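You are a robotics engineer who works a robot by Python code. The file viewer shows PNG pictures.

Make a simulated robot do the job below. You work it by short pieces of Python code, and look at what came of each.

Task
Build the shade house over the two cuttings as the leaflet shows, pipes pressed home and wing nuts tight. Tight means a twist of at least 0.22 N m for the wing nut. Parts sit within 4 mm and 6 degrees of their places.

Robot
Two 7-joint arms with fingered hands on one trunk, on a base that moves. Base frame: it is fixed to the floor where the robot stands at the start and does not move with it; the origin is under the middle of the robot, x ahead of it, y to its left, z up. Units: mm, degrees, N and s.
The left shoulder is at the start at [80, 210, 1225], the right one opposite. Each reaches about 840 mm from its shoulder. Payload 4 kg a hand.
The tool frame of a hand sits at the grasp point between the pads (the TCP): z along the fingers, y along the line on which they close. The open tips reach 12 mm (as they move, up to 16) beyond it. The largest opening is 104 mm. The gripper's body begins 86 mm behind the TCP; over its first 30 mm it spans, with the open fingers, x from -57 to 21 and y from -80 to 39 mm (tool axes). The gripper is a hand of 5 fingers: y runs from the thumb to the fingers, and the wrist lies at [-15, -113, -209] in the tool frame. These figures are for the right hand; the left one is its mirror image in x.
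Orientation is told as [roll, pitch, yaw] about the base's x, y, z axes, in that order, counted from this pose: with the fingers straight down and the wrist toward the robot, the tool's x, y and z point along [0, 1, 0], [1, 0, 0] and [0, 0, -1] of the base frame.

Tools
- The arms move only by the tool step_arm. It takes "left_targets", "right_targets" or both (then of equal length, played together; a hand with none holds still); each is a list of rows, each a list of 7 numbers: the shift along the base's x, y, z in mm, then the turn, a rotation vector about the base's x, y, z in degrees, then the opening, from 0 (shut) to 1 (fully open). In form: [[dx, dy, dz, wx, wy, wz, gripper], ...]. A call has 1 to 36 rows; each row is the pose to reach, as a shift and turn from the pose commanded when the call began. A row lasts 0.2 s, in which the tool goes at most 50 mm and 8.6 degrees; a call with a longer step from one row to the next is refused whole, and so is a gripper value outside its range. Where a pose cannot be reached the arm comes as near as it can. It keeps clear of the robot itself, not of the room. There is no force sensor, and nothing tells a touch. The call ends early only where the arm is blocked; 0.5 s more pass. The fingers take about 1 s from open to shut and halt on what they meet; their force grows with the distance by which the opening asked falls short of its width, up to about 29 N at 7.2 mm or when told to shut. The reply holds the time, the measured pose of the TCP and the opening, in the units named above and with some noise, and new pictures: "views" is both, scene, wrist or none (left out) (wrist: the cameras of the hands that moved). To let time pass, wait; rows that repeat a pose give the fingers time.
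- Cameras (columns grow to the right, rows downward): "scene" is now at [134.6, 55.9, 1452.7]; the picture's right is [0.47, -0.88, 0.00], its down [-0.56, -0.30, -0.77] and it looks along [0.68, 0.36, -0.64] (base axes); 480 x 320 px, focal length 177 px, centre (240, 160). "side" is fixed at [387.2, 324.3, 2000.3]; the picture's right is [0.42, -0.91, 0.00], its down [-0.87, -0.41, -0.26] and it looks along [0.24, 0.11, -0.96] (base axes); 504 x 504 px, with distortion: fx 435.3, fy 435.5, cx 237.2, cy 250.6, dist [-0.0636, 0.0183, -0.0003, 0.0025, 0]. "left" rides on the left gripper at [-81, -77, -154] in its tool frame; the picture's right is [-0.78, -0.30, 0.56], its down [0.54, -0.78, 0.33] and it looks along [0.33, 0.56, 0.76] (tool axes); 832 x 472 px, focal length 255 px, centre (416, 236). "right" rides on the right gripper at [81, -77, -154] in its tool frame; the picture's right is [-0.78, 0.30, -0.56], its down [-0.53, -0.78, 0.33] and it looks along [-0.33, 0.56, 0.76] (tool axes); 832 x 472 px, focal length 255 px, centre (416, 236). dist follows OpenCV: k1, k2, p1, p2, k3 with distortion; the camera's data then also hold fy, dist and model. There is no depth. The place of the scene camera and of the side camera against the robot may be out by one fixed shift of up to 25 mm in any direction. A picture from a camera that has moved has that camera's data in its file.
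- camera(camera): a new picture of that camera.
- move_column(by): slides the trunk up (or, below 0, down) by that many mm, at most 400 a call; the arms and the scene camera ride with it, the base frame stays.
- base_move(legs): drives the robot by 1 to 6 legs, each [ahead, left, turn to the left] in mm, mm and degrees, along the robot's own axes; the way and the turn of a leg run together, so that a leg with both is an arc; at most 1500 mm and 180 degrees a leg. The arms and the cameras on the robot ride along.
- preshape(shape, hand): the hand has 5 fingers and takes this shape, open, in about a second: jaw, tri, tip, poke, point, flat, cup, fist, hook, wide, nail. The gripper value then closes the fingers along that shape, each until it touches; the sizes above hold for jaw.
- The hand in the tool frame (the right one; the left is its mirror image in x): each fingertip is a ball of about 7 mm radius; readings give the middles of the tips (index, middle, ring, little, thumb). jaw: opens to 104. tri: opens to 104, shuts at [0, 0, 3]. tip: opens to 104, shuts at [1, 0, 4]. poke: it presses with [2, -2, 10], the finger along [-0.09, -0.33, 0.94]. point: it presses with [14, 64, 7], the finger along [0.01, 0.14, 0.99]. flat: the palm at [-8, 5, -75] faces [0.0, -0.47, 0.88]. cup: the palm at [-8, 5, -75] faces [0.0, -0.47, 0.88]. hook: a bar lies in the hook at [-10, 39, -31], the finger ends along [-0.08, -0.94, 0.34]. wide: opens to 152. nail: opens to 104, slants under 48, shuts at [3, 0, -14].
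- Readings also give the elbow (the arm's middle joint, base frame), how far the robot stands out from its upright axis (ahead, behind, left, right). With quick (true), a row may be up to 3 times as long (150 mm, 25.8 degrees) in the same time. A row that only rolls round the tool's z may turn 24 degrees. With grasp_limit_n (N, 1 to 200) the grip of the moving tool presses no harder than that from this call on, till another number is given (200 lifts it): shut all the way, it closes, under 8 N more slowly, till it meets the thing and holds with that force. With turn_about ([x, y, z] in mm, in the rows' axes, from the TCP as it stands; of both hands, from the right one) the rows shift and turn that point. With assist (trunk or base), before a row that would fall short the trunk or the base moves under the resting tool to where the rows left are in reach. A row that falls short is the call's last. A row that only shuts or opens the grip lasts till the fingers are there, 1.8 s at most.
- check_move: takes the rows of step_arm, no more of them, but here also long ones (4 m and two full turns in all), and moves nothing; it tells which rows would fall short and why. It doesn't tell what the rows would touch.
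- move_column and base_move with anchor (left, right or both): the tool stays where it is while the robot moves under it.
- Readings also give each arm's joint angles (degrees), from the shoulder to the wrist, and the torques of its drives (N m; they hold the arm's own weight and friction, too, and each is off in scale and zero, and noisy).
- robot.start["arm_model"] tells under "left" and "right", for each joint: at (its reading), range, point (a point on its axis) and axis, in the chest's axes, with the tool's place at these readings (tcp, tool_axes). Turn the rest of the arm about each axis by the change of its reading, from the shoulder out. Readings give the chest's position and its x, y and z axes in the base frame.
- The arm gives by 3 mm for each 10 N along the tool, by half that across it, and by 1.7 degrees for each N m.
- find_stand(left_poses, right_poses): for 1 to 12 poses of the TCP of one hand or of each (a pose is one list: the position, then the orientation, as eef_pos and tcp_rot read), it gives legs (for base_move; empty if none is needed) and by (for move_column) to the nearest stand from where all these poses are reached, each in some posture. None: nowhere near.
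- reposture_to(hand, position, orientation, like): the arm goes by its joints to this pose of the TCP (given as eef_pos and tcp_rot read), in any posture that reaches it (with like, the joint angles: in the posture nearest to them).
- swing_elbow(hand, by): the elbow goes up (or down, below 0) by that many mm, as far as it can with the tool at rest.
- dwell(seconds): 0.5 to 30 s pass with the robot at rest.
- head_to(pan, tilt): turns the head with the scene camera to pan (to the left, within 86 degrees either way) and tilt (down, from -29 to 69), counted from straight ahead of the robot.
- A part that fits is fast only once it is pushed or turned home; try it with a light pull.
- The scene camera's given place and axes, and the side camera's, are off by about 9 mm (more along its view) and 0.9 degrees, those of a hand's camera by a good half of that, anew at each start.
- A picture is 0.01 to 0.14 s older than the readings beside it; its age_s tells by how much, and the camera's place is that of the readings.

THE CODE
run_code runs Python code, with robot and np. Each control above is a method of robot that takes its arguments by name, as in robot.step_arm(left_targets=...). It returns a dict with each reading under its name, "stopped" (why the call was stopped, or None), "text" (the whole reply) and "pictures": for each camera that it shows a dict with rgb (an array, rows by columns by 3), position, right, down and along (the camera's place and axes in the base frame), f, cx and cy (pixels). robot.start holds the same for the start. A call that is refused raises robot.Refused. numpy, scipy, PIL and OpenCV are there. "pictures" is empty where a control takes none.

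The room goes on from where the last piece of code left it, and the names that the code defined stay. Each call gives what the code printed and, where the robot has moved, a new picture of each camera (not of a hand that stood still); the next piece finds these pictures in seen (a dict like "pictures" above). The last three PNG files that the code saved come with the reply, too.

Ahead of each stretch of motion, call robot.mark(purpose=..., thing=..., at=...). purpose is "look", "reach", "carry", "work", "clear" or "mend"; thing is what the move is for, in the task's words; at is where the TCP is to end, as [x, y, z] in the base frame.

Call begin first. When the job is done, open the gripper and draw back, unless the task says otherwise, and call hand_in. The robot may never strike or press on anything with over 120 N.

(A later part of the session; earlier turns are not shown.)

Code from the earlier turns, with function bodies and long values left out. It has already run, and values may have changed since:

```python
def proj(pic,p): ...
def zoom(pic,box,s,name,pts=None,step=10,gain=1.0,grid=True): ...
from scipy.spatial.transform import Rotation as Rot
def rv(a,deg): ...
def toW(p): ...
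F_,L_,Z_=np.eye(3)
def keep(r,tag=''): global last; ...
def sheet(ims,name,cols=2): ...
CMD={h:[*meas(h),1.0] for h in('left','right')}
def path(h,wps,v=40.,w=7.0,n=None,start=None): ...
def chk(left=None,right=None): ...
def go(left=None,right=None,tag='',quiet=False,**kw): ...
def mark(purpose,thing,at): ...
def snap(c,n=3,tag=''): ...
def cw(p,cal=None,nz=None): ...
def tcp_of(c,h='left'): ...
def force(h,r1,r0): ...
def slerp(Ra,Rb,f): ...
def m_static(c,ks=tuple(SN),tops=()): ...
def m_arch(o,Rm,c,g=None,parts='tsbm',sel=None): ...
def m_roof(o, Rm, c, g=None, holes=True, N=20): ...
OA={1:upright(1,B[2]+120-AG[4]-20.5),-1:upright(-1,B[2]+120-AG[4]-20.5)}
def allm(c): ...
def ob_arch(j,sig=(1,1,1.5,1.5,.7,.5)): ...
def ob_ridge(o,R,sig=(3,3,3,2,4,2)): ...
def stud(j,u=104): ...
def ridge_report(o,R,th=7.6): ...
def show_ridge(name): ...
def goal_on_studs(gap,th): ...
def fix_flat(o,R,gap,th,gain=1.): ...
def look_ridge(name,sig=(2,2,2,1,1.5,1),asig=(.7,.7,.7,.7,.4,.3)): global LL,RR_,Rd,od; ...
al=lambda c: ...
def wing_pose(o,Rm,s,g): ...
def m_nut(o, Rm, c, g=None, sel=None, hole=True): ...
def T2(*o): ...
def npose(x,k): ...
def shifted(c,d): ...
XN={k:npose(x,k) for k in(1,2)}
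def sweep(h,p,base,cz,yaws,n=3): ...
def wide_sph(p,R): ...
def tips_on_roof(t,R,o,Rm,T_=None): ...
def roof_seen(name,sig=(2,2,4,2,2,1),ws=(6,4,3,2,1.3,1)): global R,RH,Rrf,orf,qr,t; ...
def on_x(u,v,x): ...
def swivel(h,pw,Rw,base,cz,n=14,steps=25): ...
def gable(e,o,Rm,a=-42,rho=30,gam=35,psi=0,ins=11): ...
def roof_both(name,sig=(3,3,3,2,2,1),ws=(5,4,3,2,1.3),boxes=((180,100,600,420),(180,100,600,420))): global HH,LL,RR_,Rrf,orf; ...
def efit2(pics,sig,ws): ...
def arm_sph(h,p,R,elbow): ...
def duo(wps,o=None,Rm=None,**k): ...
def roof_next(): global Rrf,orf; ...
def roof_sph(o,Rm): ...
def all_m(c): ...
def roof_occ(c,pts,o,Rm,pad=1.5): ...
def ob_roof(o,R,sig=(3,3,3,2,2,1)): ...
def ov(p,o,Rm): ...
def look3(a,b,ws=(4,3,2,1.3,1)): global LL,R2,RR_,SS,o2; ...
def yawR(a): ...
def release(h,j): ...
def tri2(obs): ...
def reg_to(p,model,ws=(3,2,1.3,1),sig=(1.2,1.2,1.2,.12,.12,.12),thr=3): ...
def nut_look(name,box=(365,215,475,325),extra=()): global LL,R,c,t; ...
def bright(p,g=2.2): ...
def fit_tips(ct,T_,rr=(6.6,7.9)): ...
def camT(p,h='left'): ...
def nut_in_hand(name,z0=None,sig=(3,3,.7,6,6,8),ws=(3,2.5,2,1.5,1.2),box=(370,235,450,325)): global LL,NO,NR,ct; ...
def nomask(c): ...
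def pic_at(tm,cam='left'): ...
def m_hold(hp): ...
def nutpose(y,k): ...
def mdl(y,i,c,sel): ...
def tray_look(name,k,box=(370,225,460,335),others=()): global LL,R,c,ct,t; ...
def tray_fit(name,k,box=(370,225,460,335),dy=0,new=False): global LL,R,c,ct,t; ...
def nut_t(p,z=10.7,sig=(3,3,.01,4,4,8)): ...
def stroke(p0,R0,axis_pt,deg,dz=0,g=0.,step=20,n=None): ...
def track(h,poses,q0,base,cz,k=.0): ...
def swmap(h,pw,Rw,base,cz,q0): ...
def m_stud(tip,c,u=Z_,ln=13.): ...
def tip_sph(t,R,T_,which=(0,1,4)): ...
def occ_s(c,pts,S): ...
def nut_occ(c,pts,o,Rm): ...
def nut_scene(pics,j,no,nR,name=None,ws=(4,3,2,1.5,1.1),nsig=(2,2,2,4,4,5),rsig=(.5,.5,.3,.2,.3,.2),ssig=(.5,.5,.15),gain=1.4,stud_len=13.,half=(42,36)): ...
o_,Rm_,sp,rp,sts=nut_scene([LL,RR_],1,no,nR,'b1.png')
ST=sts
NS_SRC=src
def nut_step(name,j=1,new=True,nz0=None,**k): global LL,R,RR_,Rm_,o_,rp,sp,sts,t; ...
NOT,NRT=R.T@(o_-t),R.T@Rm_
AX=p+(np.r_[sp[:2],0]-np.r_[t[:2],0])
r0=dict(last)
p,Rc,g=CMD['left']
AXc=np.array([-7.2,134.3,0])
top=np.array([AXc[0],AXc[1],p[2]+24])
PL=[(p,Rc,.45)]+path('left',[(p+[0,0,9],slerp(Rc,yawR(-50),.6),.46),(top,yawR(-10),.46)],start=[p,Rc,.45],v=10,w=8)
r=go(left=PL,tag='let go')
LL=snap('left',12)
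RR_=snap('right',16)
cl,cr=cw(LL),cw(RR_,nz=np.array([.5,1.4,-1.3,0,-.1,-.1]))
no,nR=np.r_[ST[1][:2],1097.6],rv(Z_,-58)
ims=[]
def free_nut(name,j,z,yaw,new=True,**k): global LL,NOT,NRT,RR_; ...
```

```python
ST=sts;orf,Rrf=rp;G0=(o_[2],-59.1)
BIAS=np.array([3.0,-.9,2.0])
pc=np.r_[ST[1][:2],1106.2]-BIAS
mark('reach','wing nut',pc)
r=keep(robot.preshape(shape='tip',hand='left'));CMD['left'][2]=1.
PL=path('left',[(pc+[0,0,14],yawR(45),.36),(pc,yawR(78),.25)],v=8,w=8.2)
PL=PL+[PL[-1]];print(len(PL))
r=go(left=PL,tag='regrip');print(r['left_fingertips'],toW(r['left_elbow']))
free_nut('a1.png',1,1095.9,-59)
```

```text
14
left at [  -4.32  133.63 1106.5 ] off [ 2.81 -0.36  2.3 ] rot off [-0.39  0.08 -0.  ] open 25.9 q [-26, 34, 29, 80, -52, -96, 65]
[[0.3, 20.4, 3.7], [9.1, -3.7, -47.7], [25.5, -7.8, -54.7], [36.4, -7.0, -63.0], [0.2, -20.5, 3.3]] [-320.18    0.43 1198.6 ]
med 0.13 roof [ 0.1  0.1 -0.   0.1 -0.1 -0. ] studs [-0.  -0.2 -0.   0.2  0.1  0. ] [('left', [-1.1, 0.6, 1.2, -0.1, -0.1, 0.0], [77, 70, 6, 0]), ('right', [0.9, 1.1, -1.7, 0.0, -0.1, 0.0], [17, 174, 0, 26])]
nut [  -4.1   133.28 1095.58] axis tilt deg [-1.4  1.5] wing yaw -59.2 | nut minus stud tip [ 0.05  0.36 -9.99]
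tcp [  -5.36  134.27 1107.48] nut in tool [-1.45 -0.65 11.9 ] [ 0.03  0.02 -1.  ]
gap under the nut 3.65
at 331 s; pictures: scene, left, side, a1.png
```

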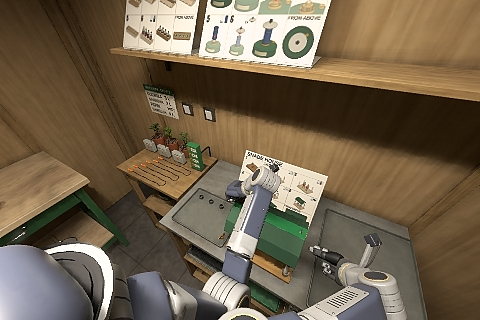

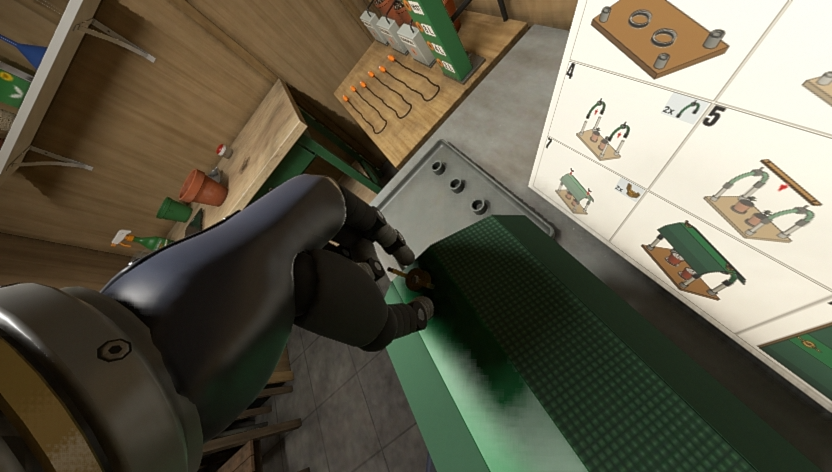

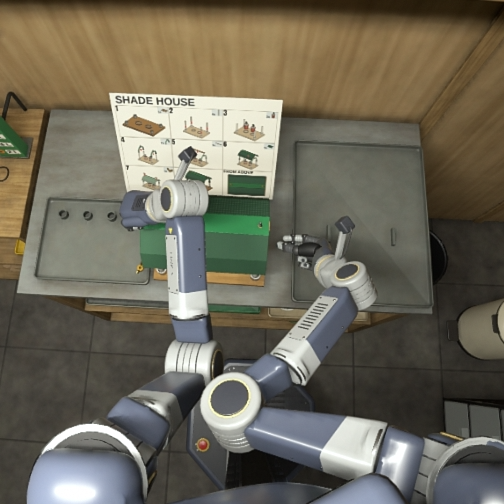

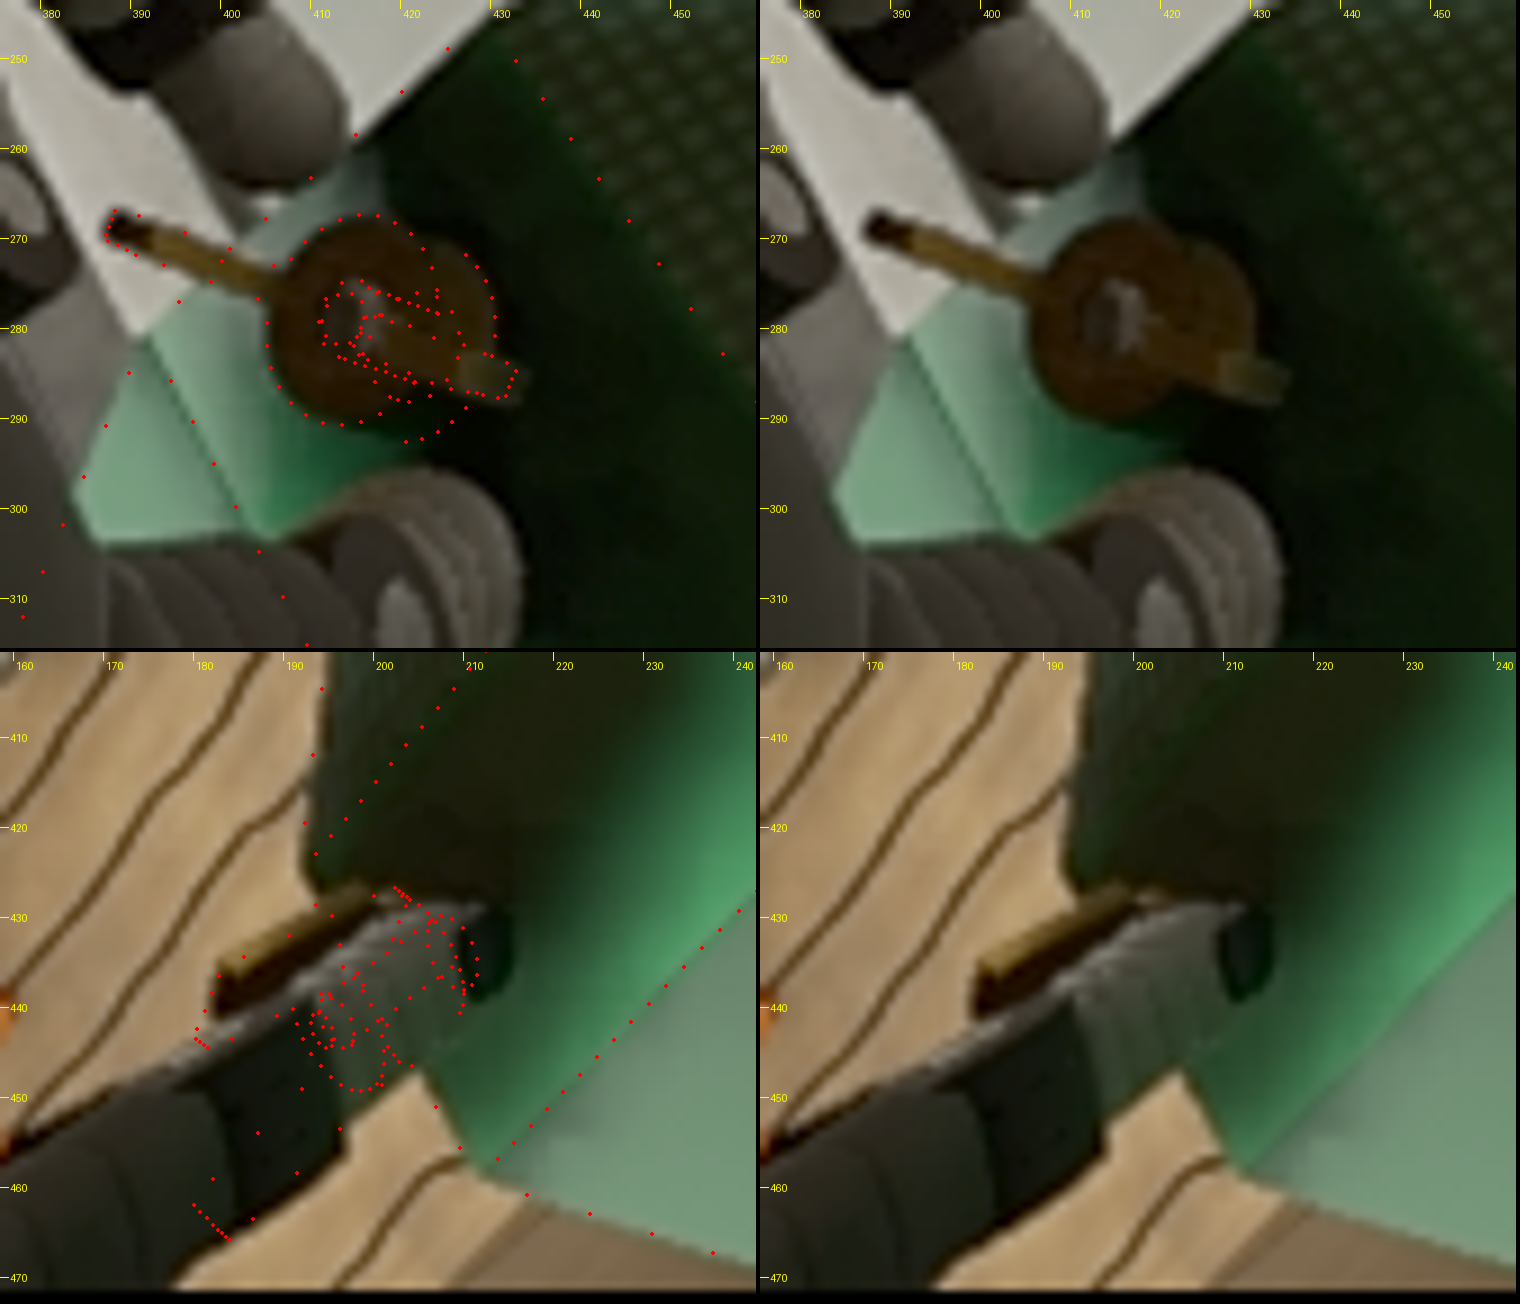

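```python
p,Rc,g=CMD['left'];pc=p+[1.7,-.9,-1.6]
def roll(p,a0,a1,g=0.,step=15.):
    n=int(np.ceil(abs(a1-a0)/step));gs=np.broadcast_to(g,n) if np.isscalar(g) else np.interp(np.arange(1,n+1)/n,*g)
    return [(p,yawR(a0+(a1-a0)*(k+1)/n),float(gs[k])) for k in range(n)]
PL=[(pc,Rc,.21),(pc,Rc,0.)]+roll(pc,78,-64)
chk(left=PL)
mark('work','wing nut',pc)
r=go(left=PL,tag='turn2',grasp_limit_n=8);print(r['left_fingertips'],r['left_joint torques'],toW(r['left_elbow']))
free_nut('b1.png',1,1095.3,-59-142,nsig=(2,2,2,1.5,1.5,15))
```

```text
every row is in reach
left fingertips at the last pose, as now bent (base frame): [[612.0, 627.0, 1101.0], [600.0, 650.0, 1152.0], [608.0, 665.0, 1160.0], [615.0, 673.0, 1167.0], [581.0, 655.0, 1102.0]]
left at [  -1.77  133.24 1105.9 ] off [3.65 0.14 3.3 ] rot off [0.18 0.09 0.  ] open 12.5 q [8, 39, 22, 70, 24, -106, -84]
[[-0.5, 9.3, 3.1], [7.7, -1.1, -58.4], [25.1, -3.9, -64.4], [36.2, -5.5, -70.8], [-2.2, -12.3, 1.7]] [1.25, 12.53, -0.58, 6.03, 0.93, 0.22, 0.12] [-281.15   91.64 1213.9 ]
med 0.19 roof [ 0.6  1.9  0.7  0.6  1.2 -0.7] studs [-0.3 -0.4 -0.   0.1 -1.5 -0.1] [('left', [3.3, 0.1, 1.1, 0.2, -0.1, -0.2], [27, 149, 5, 24]), ('right', [0.1, 1.3, -1.3, 0.2, 0.1, -0.3], [25, 163, 2, 16])]
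nut [  -6.58  133.14 1093.74] axis tilt deg [ 1.7 -0. ] wing yaw 160.8 | nut minus stud tip [ -2.12   0.47 -11.81]
tcp [  -4.14  130.93 1104.18] nut in tool [-1.18 -3.07 10.43] [ 0.02  0.01 -1.  ]
gap under the nut -0.07
at 335 s; pictures: scene, left, side, b1.png
```

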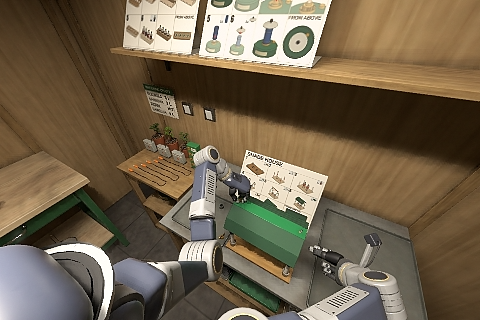

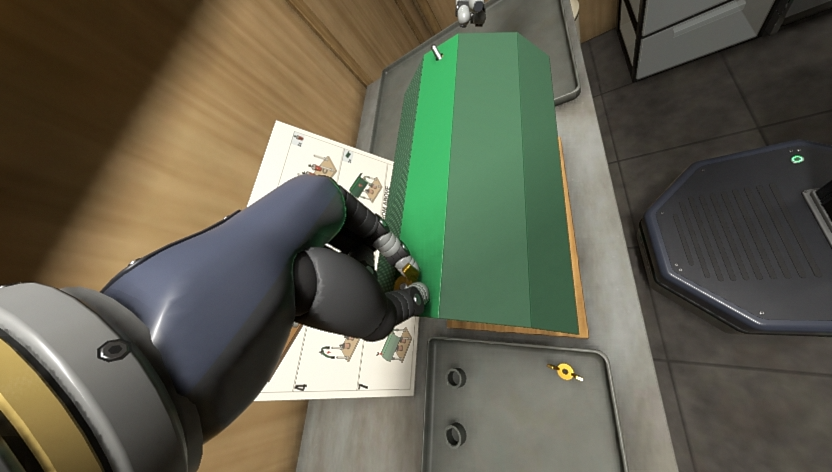

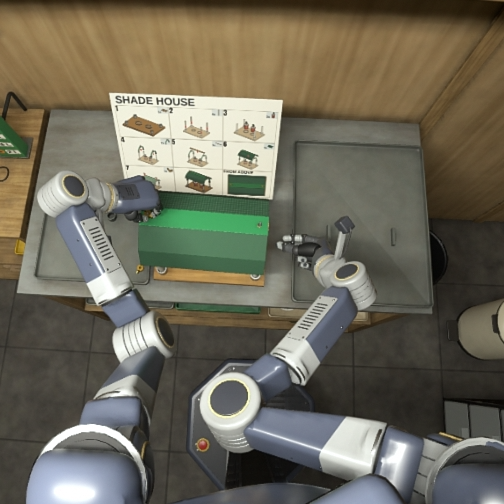

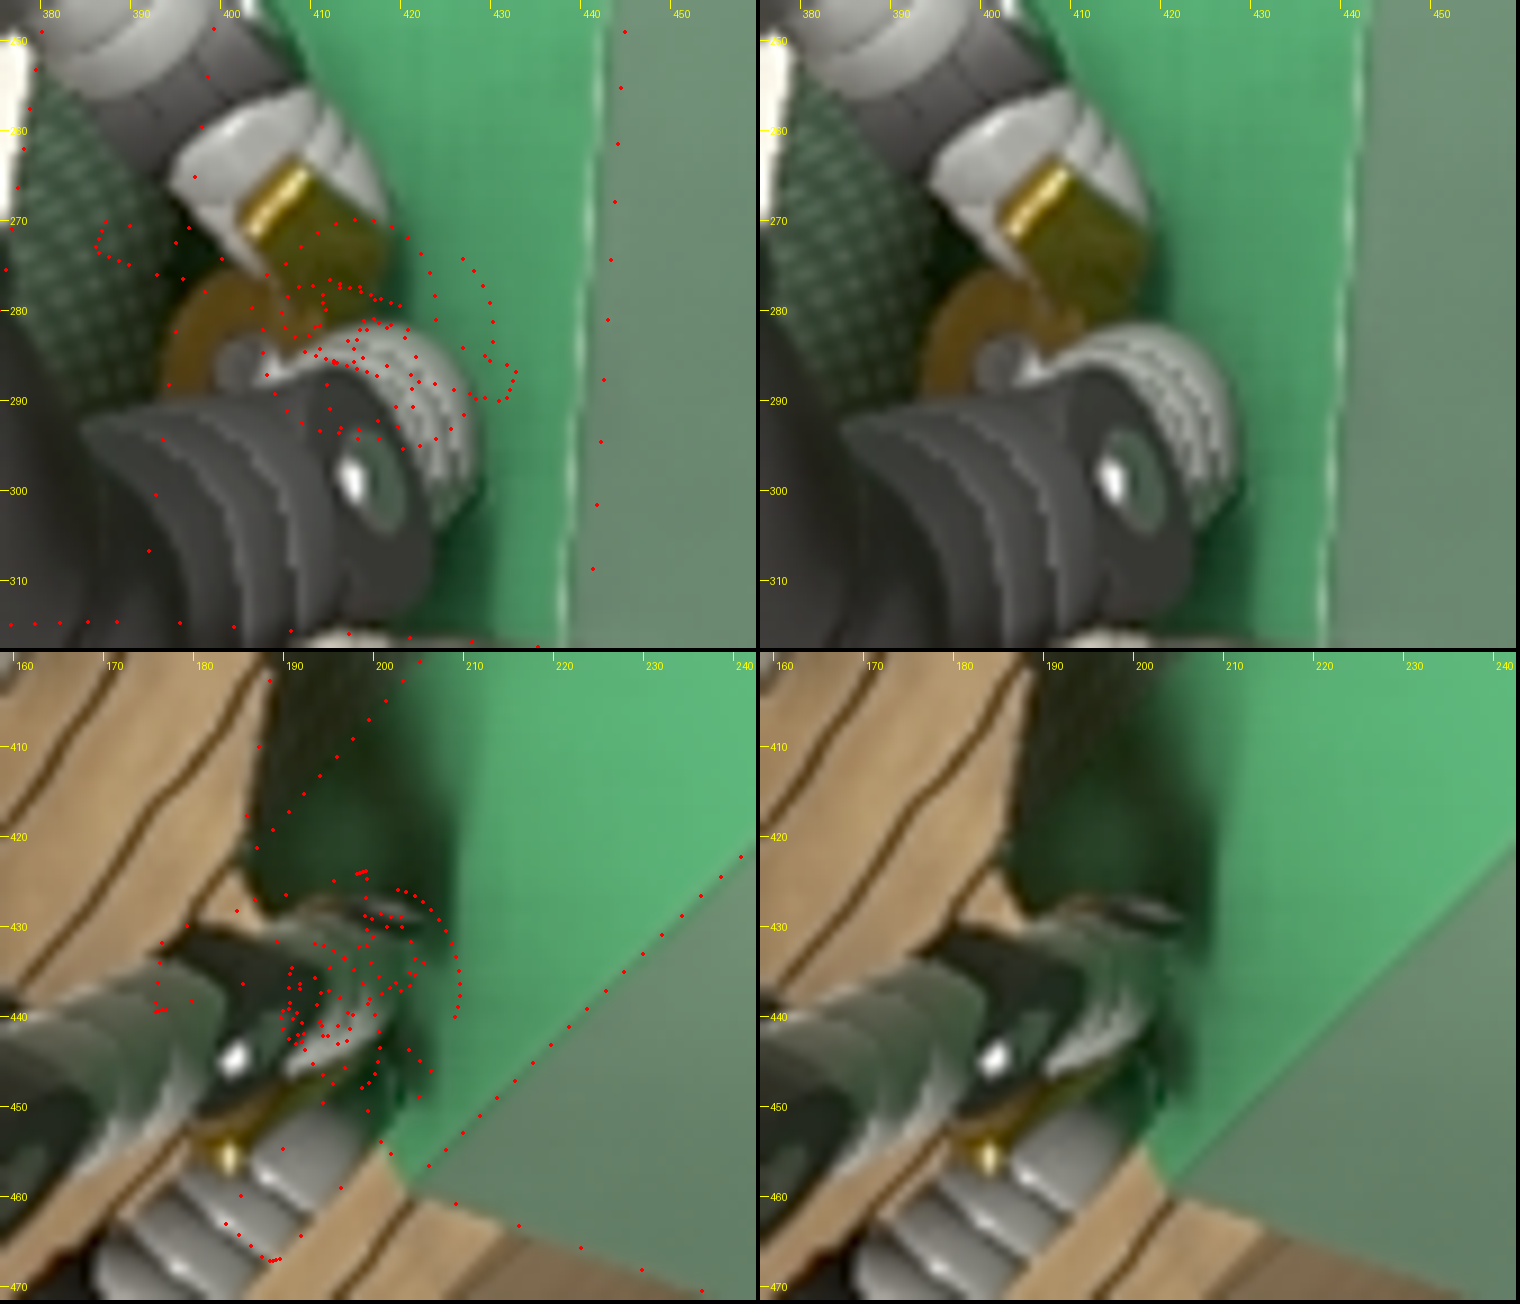

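```python
SS=snap('side',6)
for p in(LL,RR_): p.pop('f32',None);p.pop('f32b',None)
LL['nz']=np.zeros(6);RR_['nz']=np.array([.7,1.2,-1.4,0,-.1,-.05])
ims=[]
for p,bx,s_ in((LL,(380,10,640,400),2.2),(RR_,(170,170,480,472),2.6)):
    c=cw(p);P_=np.concatenate([m_static(c)[0],m_arch(*OA[1],c)[0],m_arch(*OA[-1],c)[0]]);P_=P_[~roof_occ(c,P_,orf,Rrf,0)]
    P_=np.r_[P_,m_roof(orf,Rrf,c)[0],m_stud(ST[-1],c)[0],m_nut(*XN[2],c)[0]]
    ims.append(zoom(c,bx,s_,None,pts=proj(c,P_),gain=1.4,step=20))
sheet(ims,'a1.png')
c=cw(RR_);P_=np.concatenate([m_static(c)[0],m_arch(*OA[-1],c)[0]]);P_=P_[~roof_occ(c,P_,orf,Rrf,0)]
zoom(c,(300,180,440,320),7,'a2.png',pts=proj(c,np.r_[P_,m_roof(orf,Rrf,c)[0],m_stud(ST[-1],c)[0]]),gain=1.7)
```

```text
at 335 s; pictures: a1.png, a2.png
```

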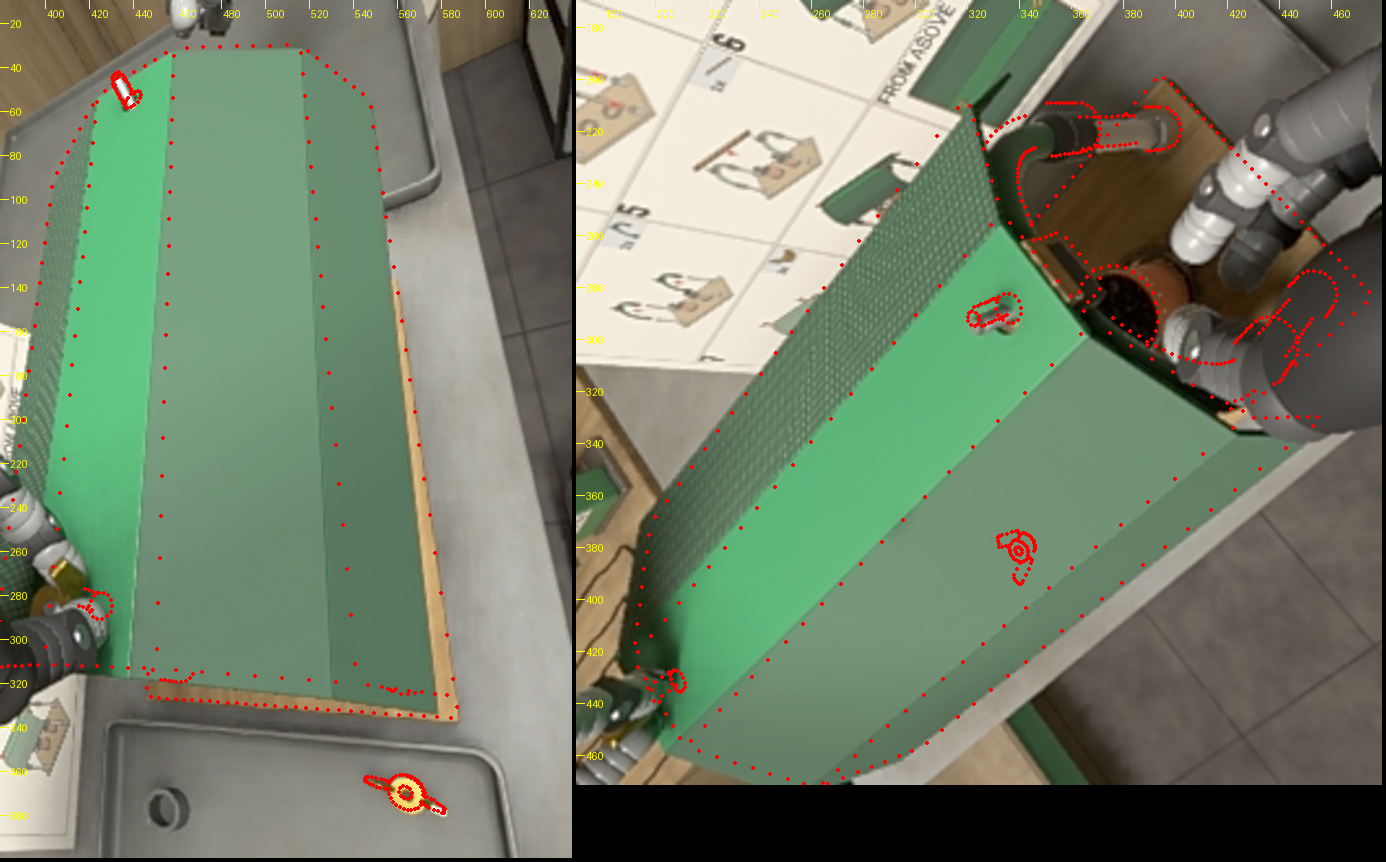

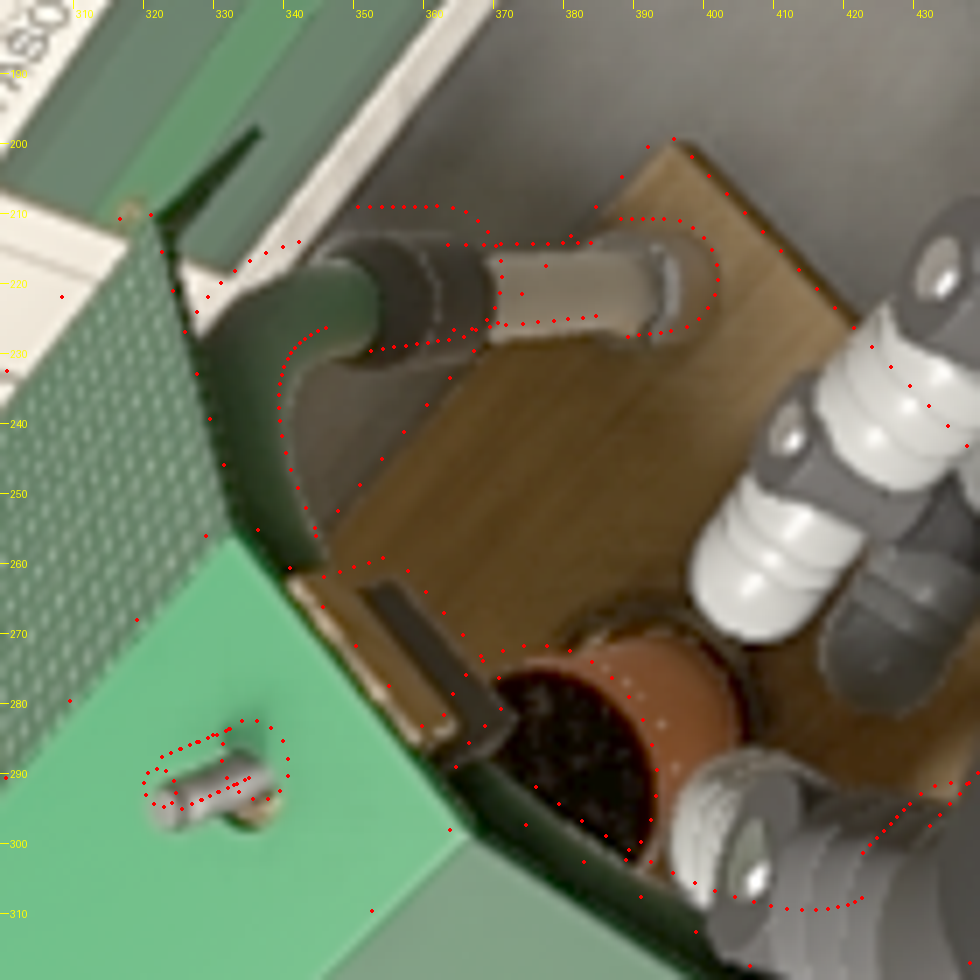

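```python
p,Rc,g=CMD['left']
mark('mend','wing nut',p)
r=go(left=[(p,Rc,.16),(p,Rc,.24),(p,Rc,.34),(p,Rc,.46),(p,Rc,.46)],tag='open');print(r['left_fingertips'],r['left_joint torques'])
LL=snap('left',12);RR_=snap('right',16);SS=snap('side',6)
RR_['nz']=np.array([.3,2.6,-1.4,0,-.1,-.05])
def house_view(a,b):
    ims=[]
    for p,bx,s_ in((LL,(380,10,640,400),2.2),(RR_,(170,170,480,472),2.6)):
        c=cw(p);P_=np.concatenate([m_static(c)[0],m_arch(*OA[1],c)[0],m_arch(*OA[-1],c)[0]]);P_=P_[~roof_occ(c,P_,orf,Rrf,0)]
        P_=np.r_[P_,m_roof(orf,Rrf,c)[0],m_stud(ST[-1],c)[0],m_stud(ST[1],c)[0]]
        ims.append(zoom(c,bx,s_,None,pts=proj(c,P_),gain=1.4,step=20))
    sheet(ims,a)
    sheet([zoom(LL,(370,235,460,325),8,None,gain=1.4),zoom(RR_,(165,405,245,472),10,None,gain=1.4)],b)
house_view('b1.png','b2.png')
```

```text
left at [  -0.56  133.82 1106.7 ] off [4.86 0.73 4.1 ] rot off [0.32 0.27 0.2 ] open 46.1 q [8, 39, 22, 70, 24, -106, -83]
[[0.3, 30.4, 4.1], [9.1, -4.4, -48.0], [25.0, -6.7, -55.9], [36.5, -8.2, -62.0], [-0.6, -31.7, 3.2]] [1.06, 12.62, -0.22, 6.35, 1.15, -0.01, 0.21]
at 337 s; pictures: scene, left, side, b1.png, b2.png
```

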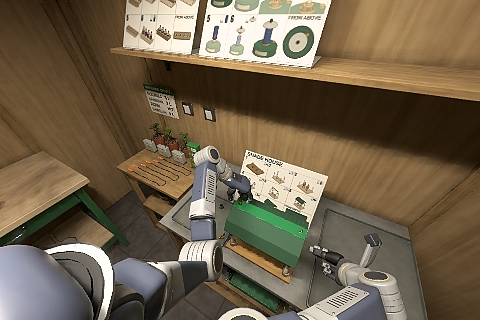

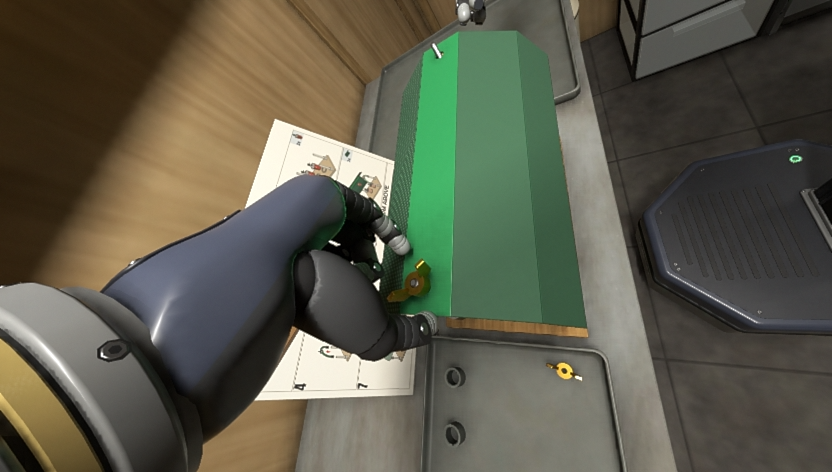

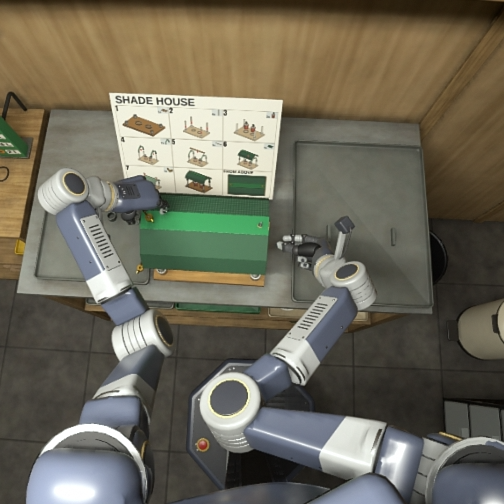

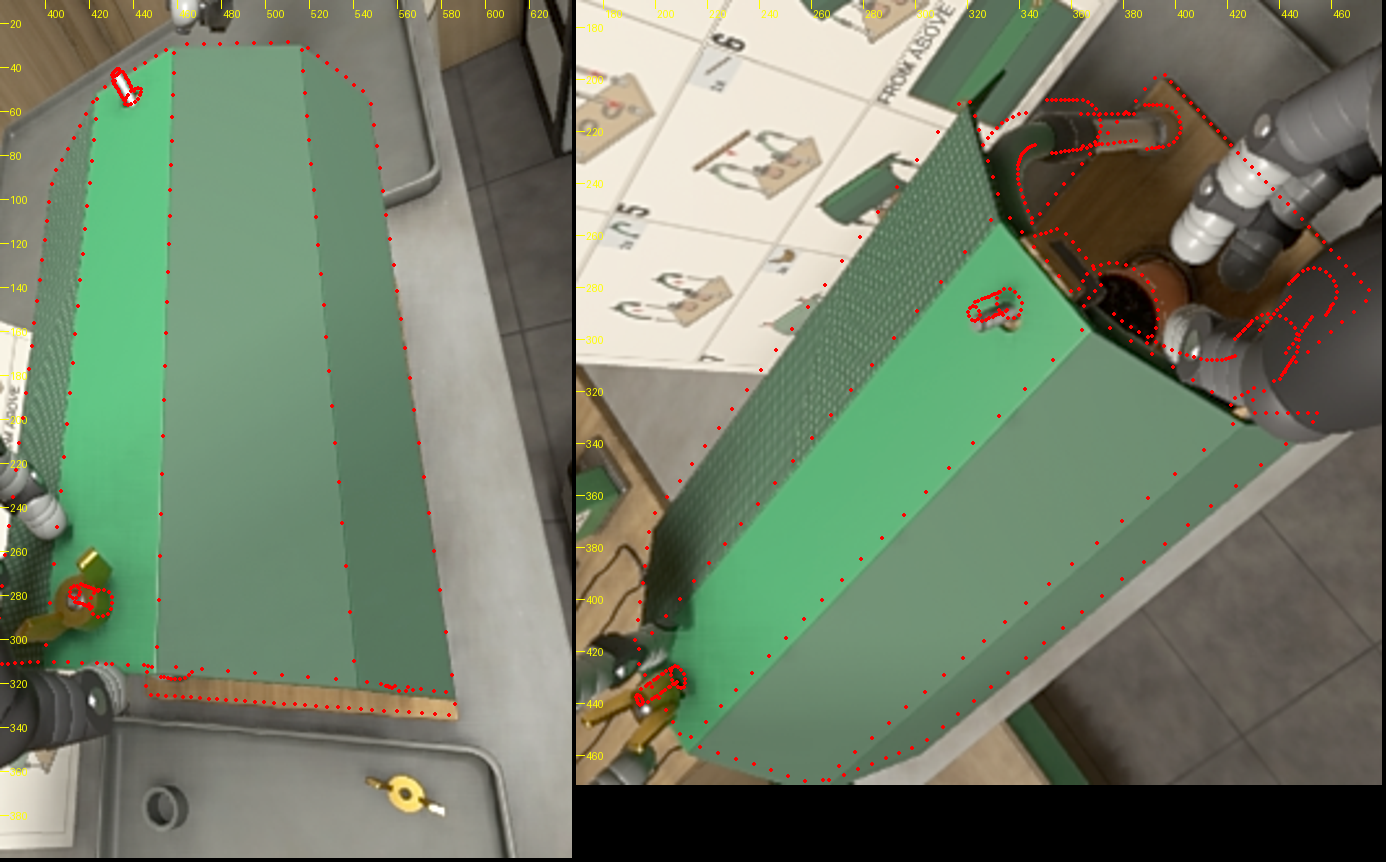

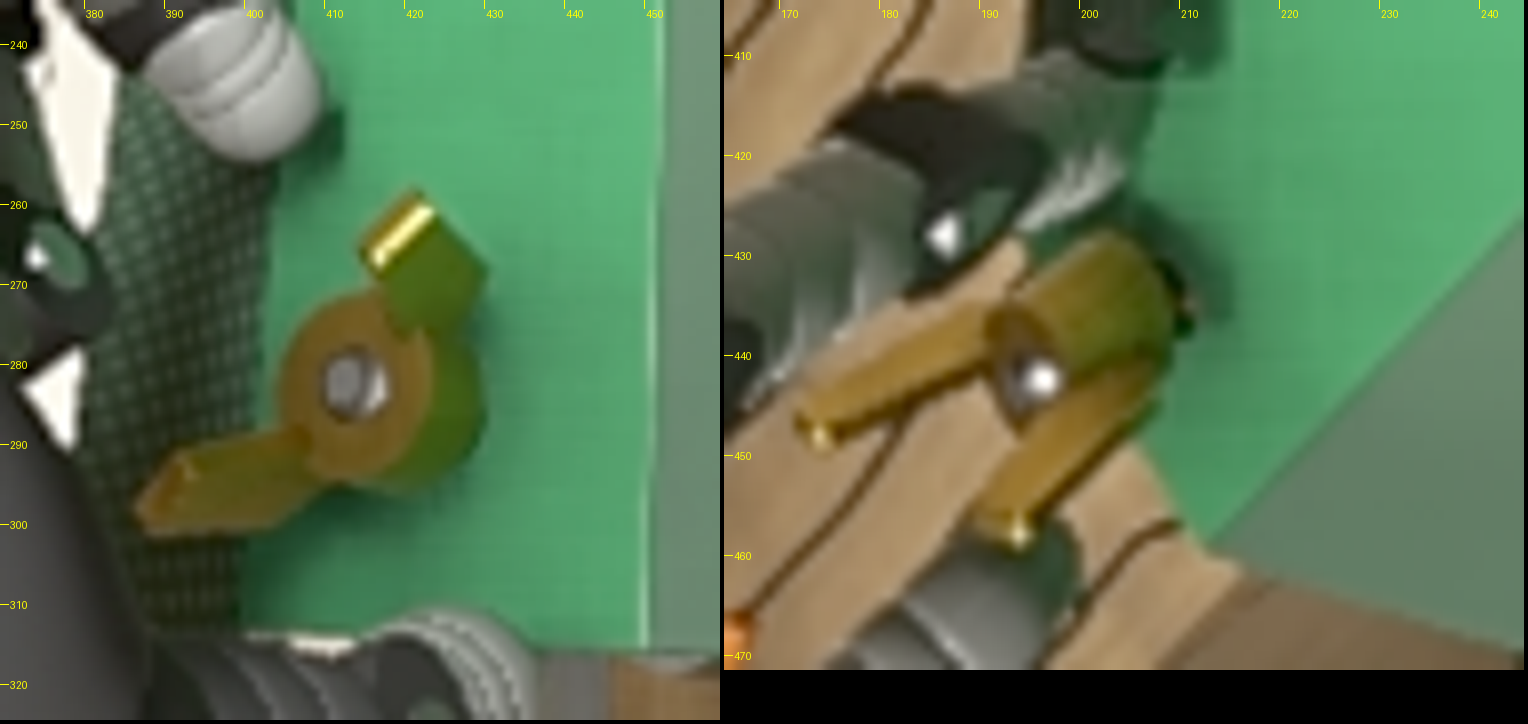

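```python
src=NS_SRC
src=src.replace("            D.append(items)\n","""            pts,tan=m_static(c);e,nn,ok=find(c,pts,tan,min(w,3),3);ok&=~occ_s(c,pts,Sh)&~roof_occ(c,pts,*RP_(x))&~occluded(c,pts,np.r_[pot_sph(),pipe_sph(),arch_sph(*OA[1]),arch_sph(*OA[-1])])
            items.append(('s',pts[ok],e[ok],nn[ok]))
            D.append(items)
""").replace("if k=='r' else Q+SP(x,k)","if k=='r' else Q if k=='s' else Q+SP(x,k)").replace("(.8 if k=='r' else .5)","(.8 if k in('r','s') else .5)")
src=src.replace("rsig=(.5,.5,.3,.2,.3,.2),ssig=(.5,.5,.15)","rsig=(1.5,2,.5,.3,.6,.4),ssig=(1.5,2,.15)")
exec(src);NS_SRC=src
RR_['nz']=np.array([.7,.4,-1.3,0,-.1,-.05])
free_nut('a1.png',1,1095.3,-120,new=False,nsig=(2,2,2,1.5,1.5,12),ws=(5,4,3,2,1.5,1.1))
print(rp[0],np.degrees(Rot.from_matrix(rp[1]).as_rotvec()),sts)
```

```text
med 0.15 roof [ 0.2  1.4  0.2 -0.1  0.1  0.2] studs [-0.2  1.4  0.   0.6  0.2 -0. ] [('left', [0.6, -0.9, 1.3, 0.1, -0.0, -0.1], [73, 184, 10, 26, 32]), ('right', [-0.8, -0.8, -1.7, 0.1, -0.1, -0.1], [71, 176, 7, 26, 65])]
nut [  -4.52  134.47 1095.9 ] axis tilt deg [0.6 0. ] wing yaw -129.8 | nut minus stud tip [-0.16 -0.   -9.7 ]
tcp [  -2.03  131.4  1105.85] nut in tool [-0.83 -3.8   9.98] [ 0.01 -0.   -1.  ]
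gap under the nut 4.10
[  -6.62   10.51 1092.1 ] [-0.14  0.33 -0.31] {1: array([  -4.35,  134.47, 1105.6 ]), -1: array([  -5.86, -115.63, 1106.  ])}
at 337 s; pictures: a1.png
```

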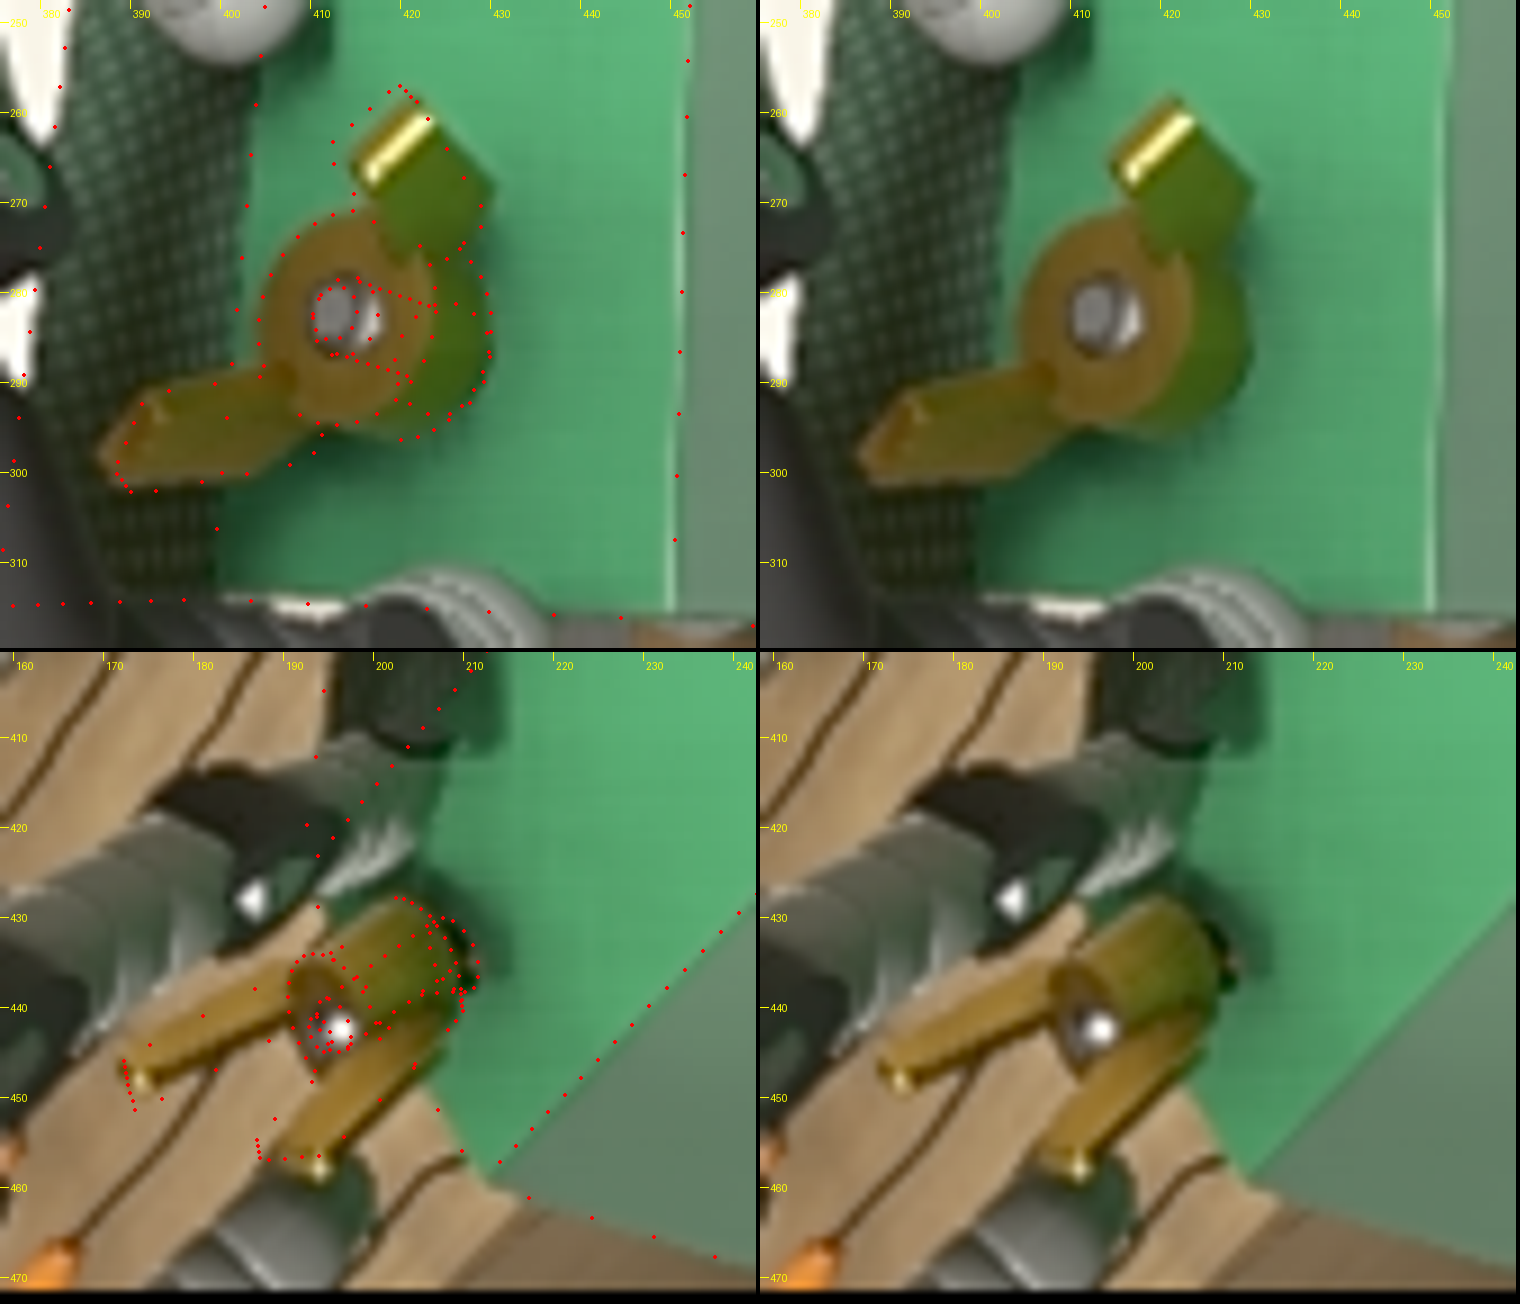

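```python
ST=sts;orf,Rrf=rp;BIAS=np.array([2.9,-.7,2.8]);WY=-133.;NZ=1095.9
HIST=[(-59.1,4.1),(-133,4.1)]
def cycle(j,a_now,a_hi,a_lo,z,step=15.,end_open=True):
    pc=np.r_[ST[j][:2],z+17.8]-BIAS
    P_=[(pc,yawR(a_now+8),.46)]+roll(pc,a_now+8,a_hi-14,.46,step=21)+[(pc,yawR(a_hi),.46),(pc,yawR(a_hi),.16)]+roll(pc,a_hi,a_lo,.16,step)
    return P_+([(pc,yawR(a_lo),.16),(pc,yawR(a_lo),.46)] if end_open else [])
PL=cycle(1,-64,98,-72,NZ);print(len(PL));chk(left=PL)
```

```text
24
every row is in reach
left fingertips at the last pose, as now bent (base frame): [[615.0, 618.0, 1109.0], [599.0, 651.0, 1162.0], [609.0, 663.0, 1170.0], [617.0, 671.0, 1176.0], [574.0, 666.0, 1111.0]]
at 337 s; pictures: scene, side
```

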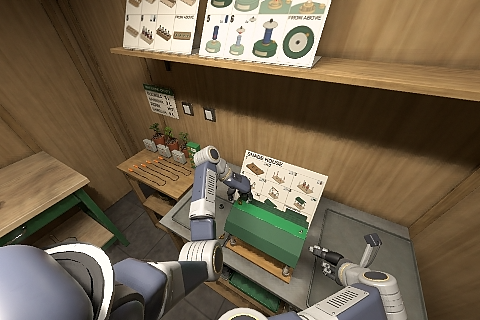

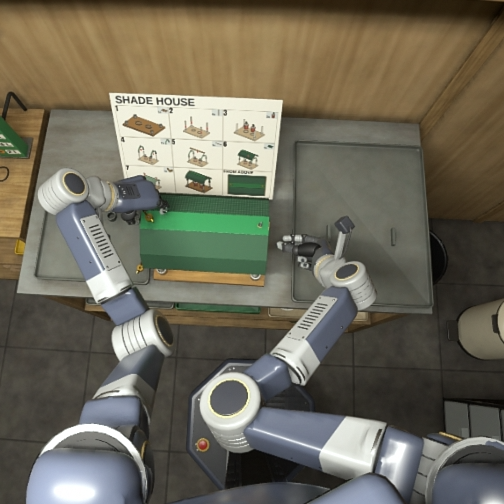

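```python
pc=PL[0][0]
mark('work','wing nut',pc)
i=[k for k,x_ in enumerate(PL) if x_[2]<.2][0]
r=go(left=PL[:i+6],tag='turn3a',grasp_limit_n=20);print(r['left_fingertips'],r['left_joint torques'],toW(r['left_elbow']))
yawnow=np.degrees(np.arctan2(CMD['left'][1][1,1],CMD['left'][1][0,1]));print(yawnow)
PLrest=PL[i+6:]
free_nut('b1.png',1,1095.8,yawnow-35,nsig=(2,2,2,1.5,1.5,8))
```

```text
left at [  -5.44  134.31 1117.9 ] off [ 1.81 -0.86  7.  ] rot off [ 0.45 -0.22 -0.07] open 18.2 q [-18, 22, 27, 98, -20, -80, 13]
[[0.6, 14.6, 2.9], [8.9, -4.3, -47.1], [25.6, -7.0, -55.4], [35.5, -8.5, -60.6], [0.0, -16.9, 2.9]] [0.5, 7.33, -0.72, 4.51, 0.46, 0.72, 0.22] [-366.64   37.64 1171.  ]
27.16666666666667
med 0.26 roof [ 2.1  0.6 -0.5  0.5  0.7  0.1] studs [ 0.6 -0.1  0.  -1.1  1.4  0. ] [('left', [0.2, 0.1, -4.3, -0.0, 0.1, -0.1], [39, 50, 0, 0, 0]), ('right', [-1.1, 0.7, -1.1, -0.0, 0.0, 0.0], [51, 95, 2, 14, 64])]
nut [  -5.94  132.62 1097.23] axis tilt deg [1.1 1.3] wing yaw -10.3 | nut minus stud tip [-2.21 -1.75 -8.37]
tcp [  -6.72  132.22 1120.69] nut in tool [-0.06  0.67 23.47] [ 0.01  0.04 -1.  ]
gap under the nut 4.92
at 342 s; pictures: scene, left, side, b1.png
```

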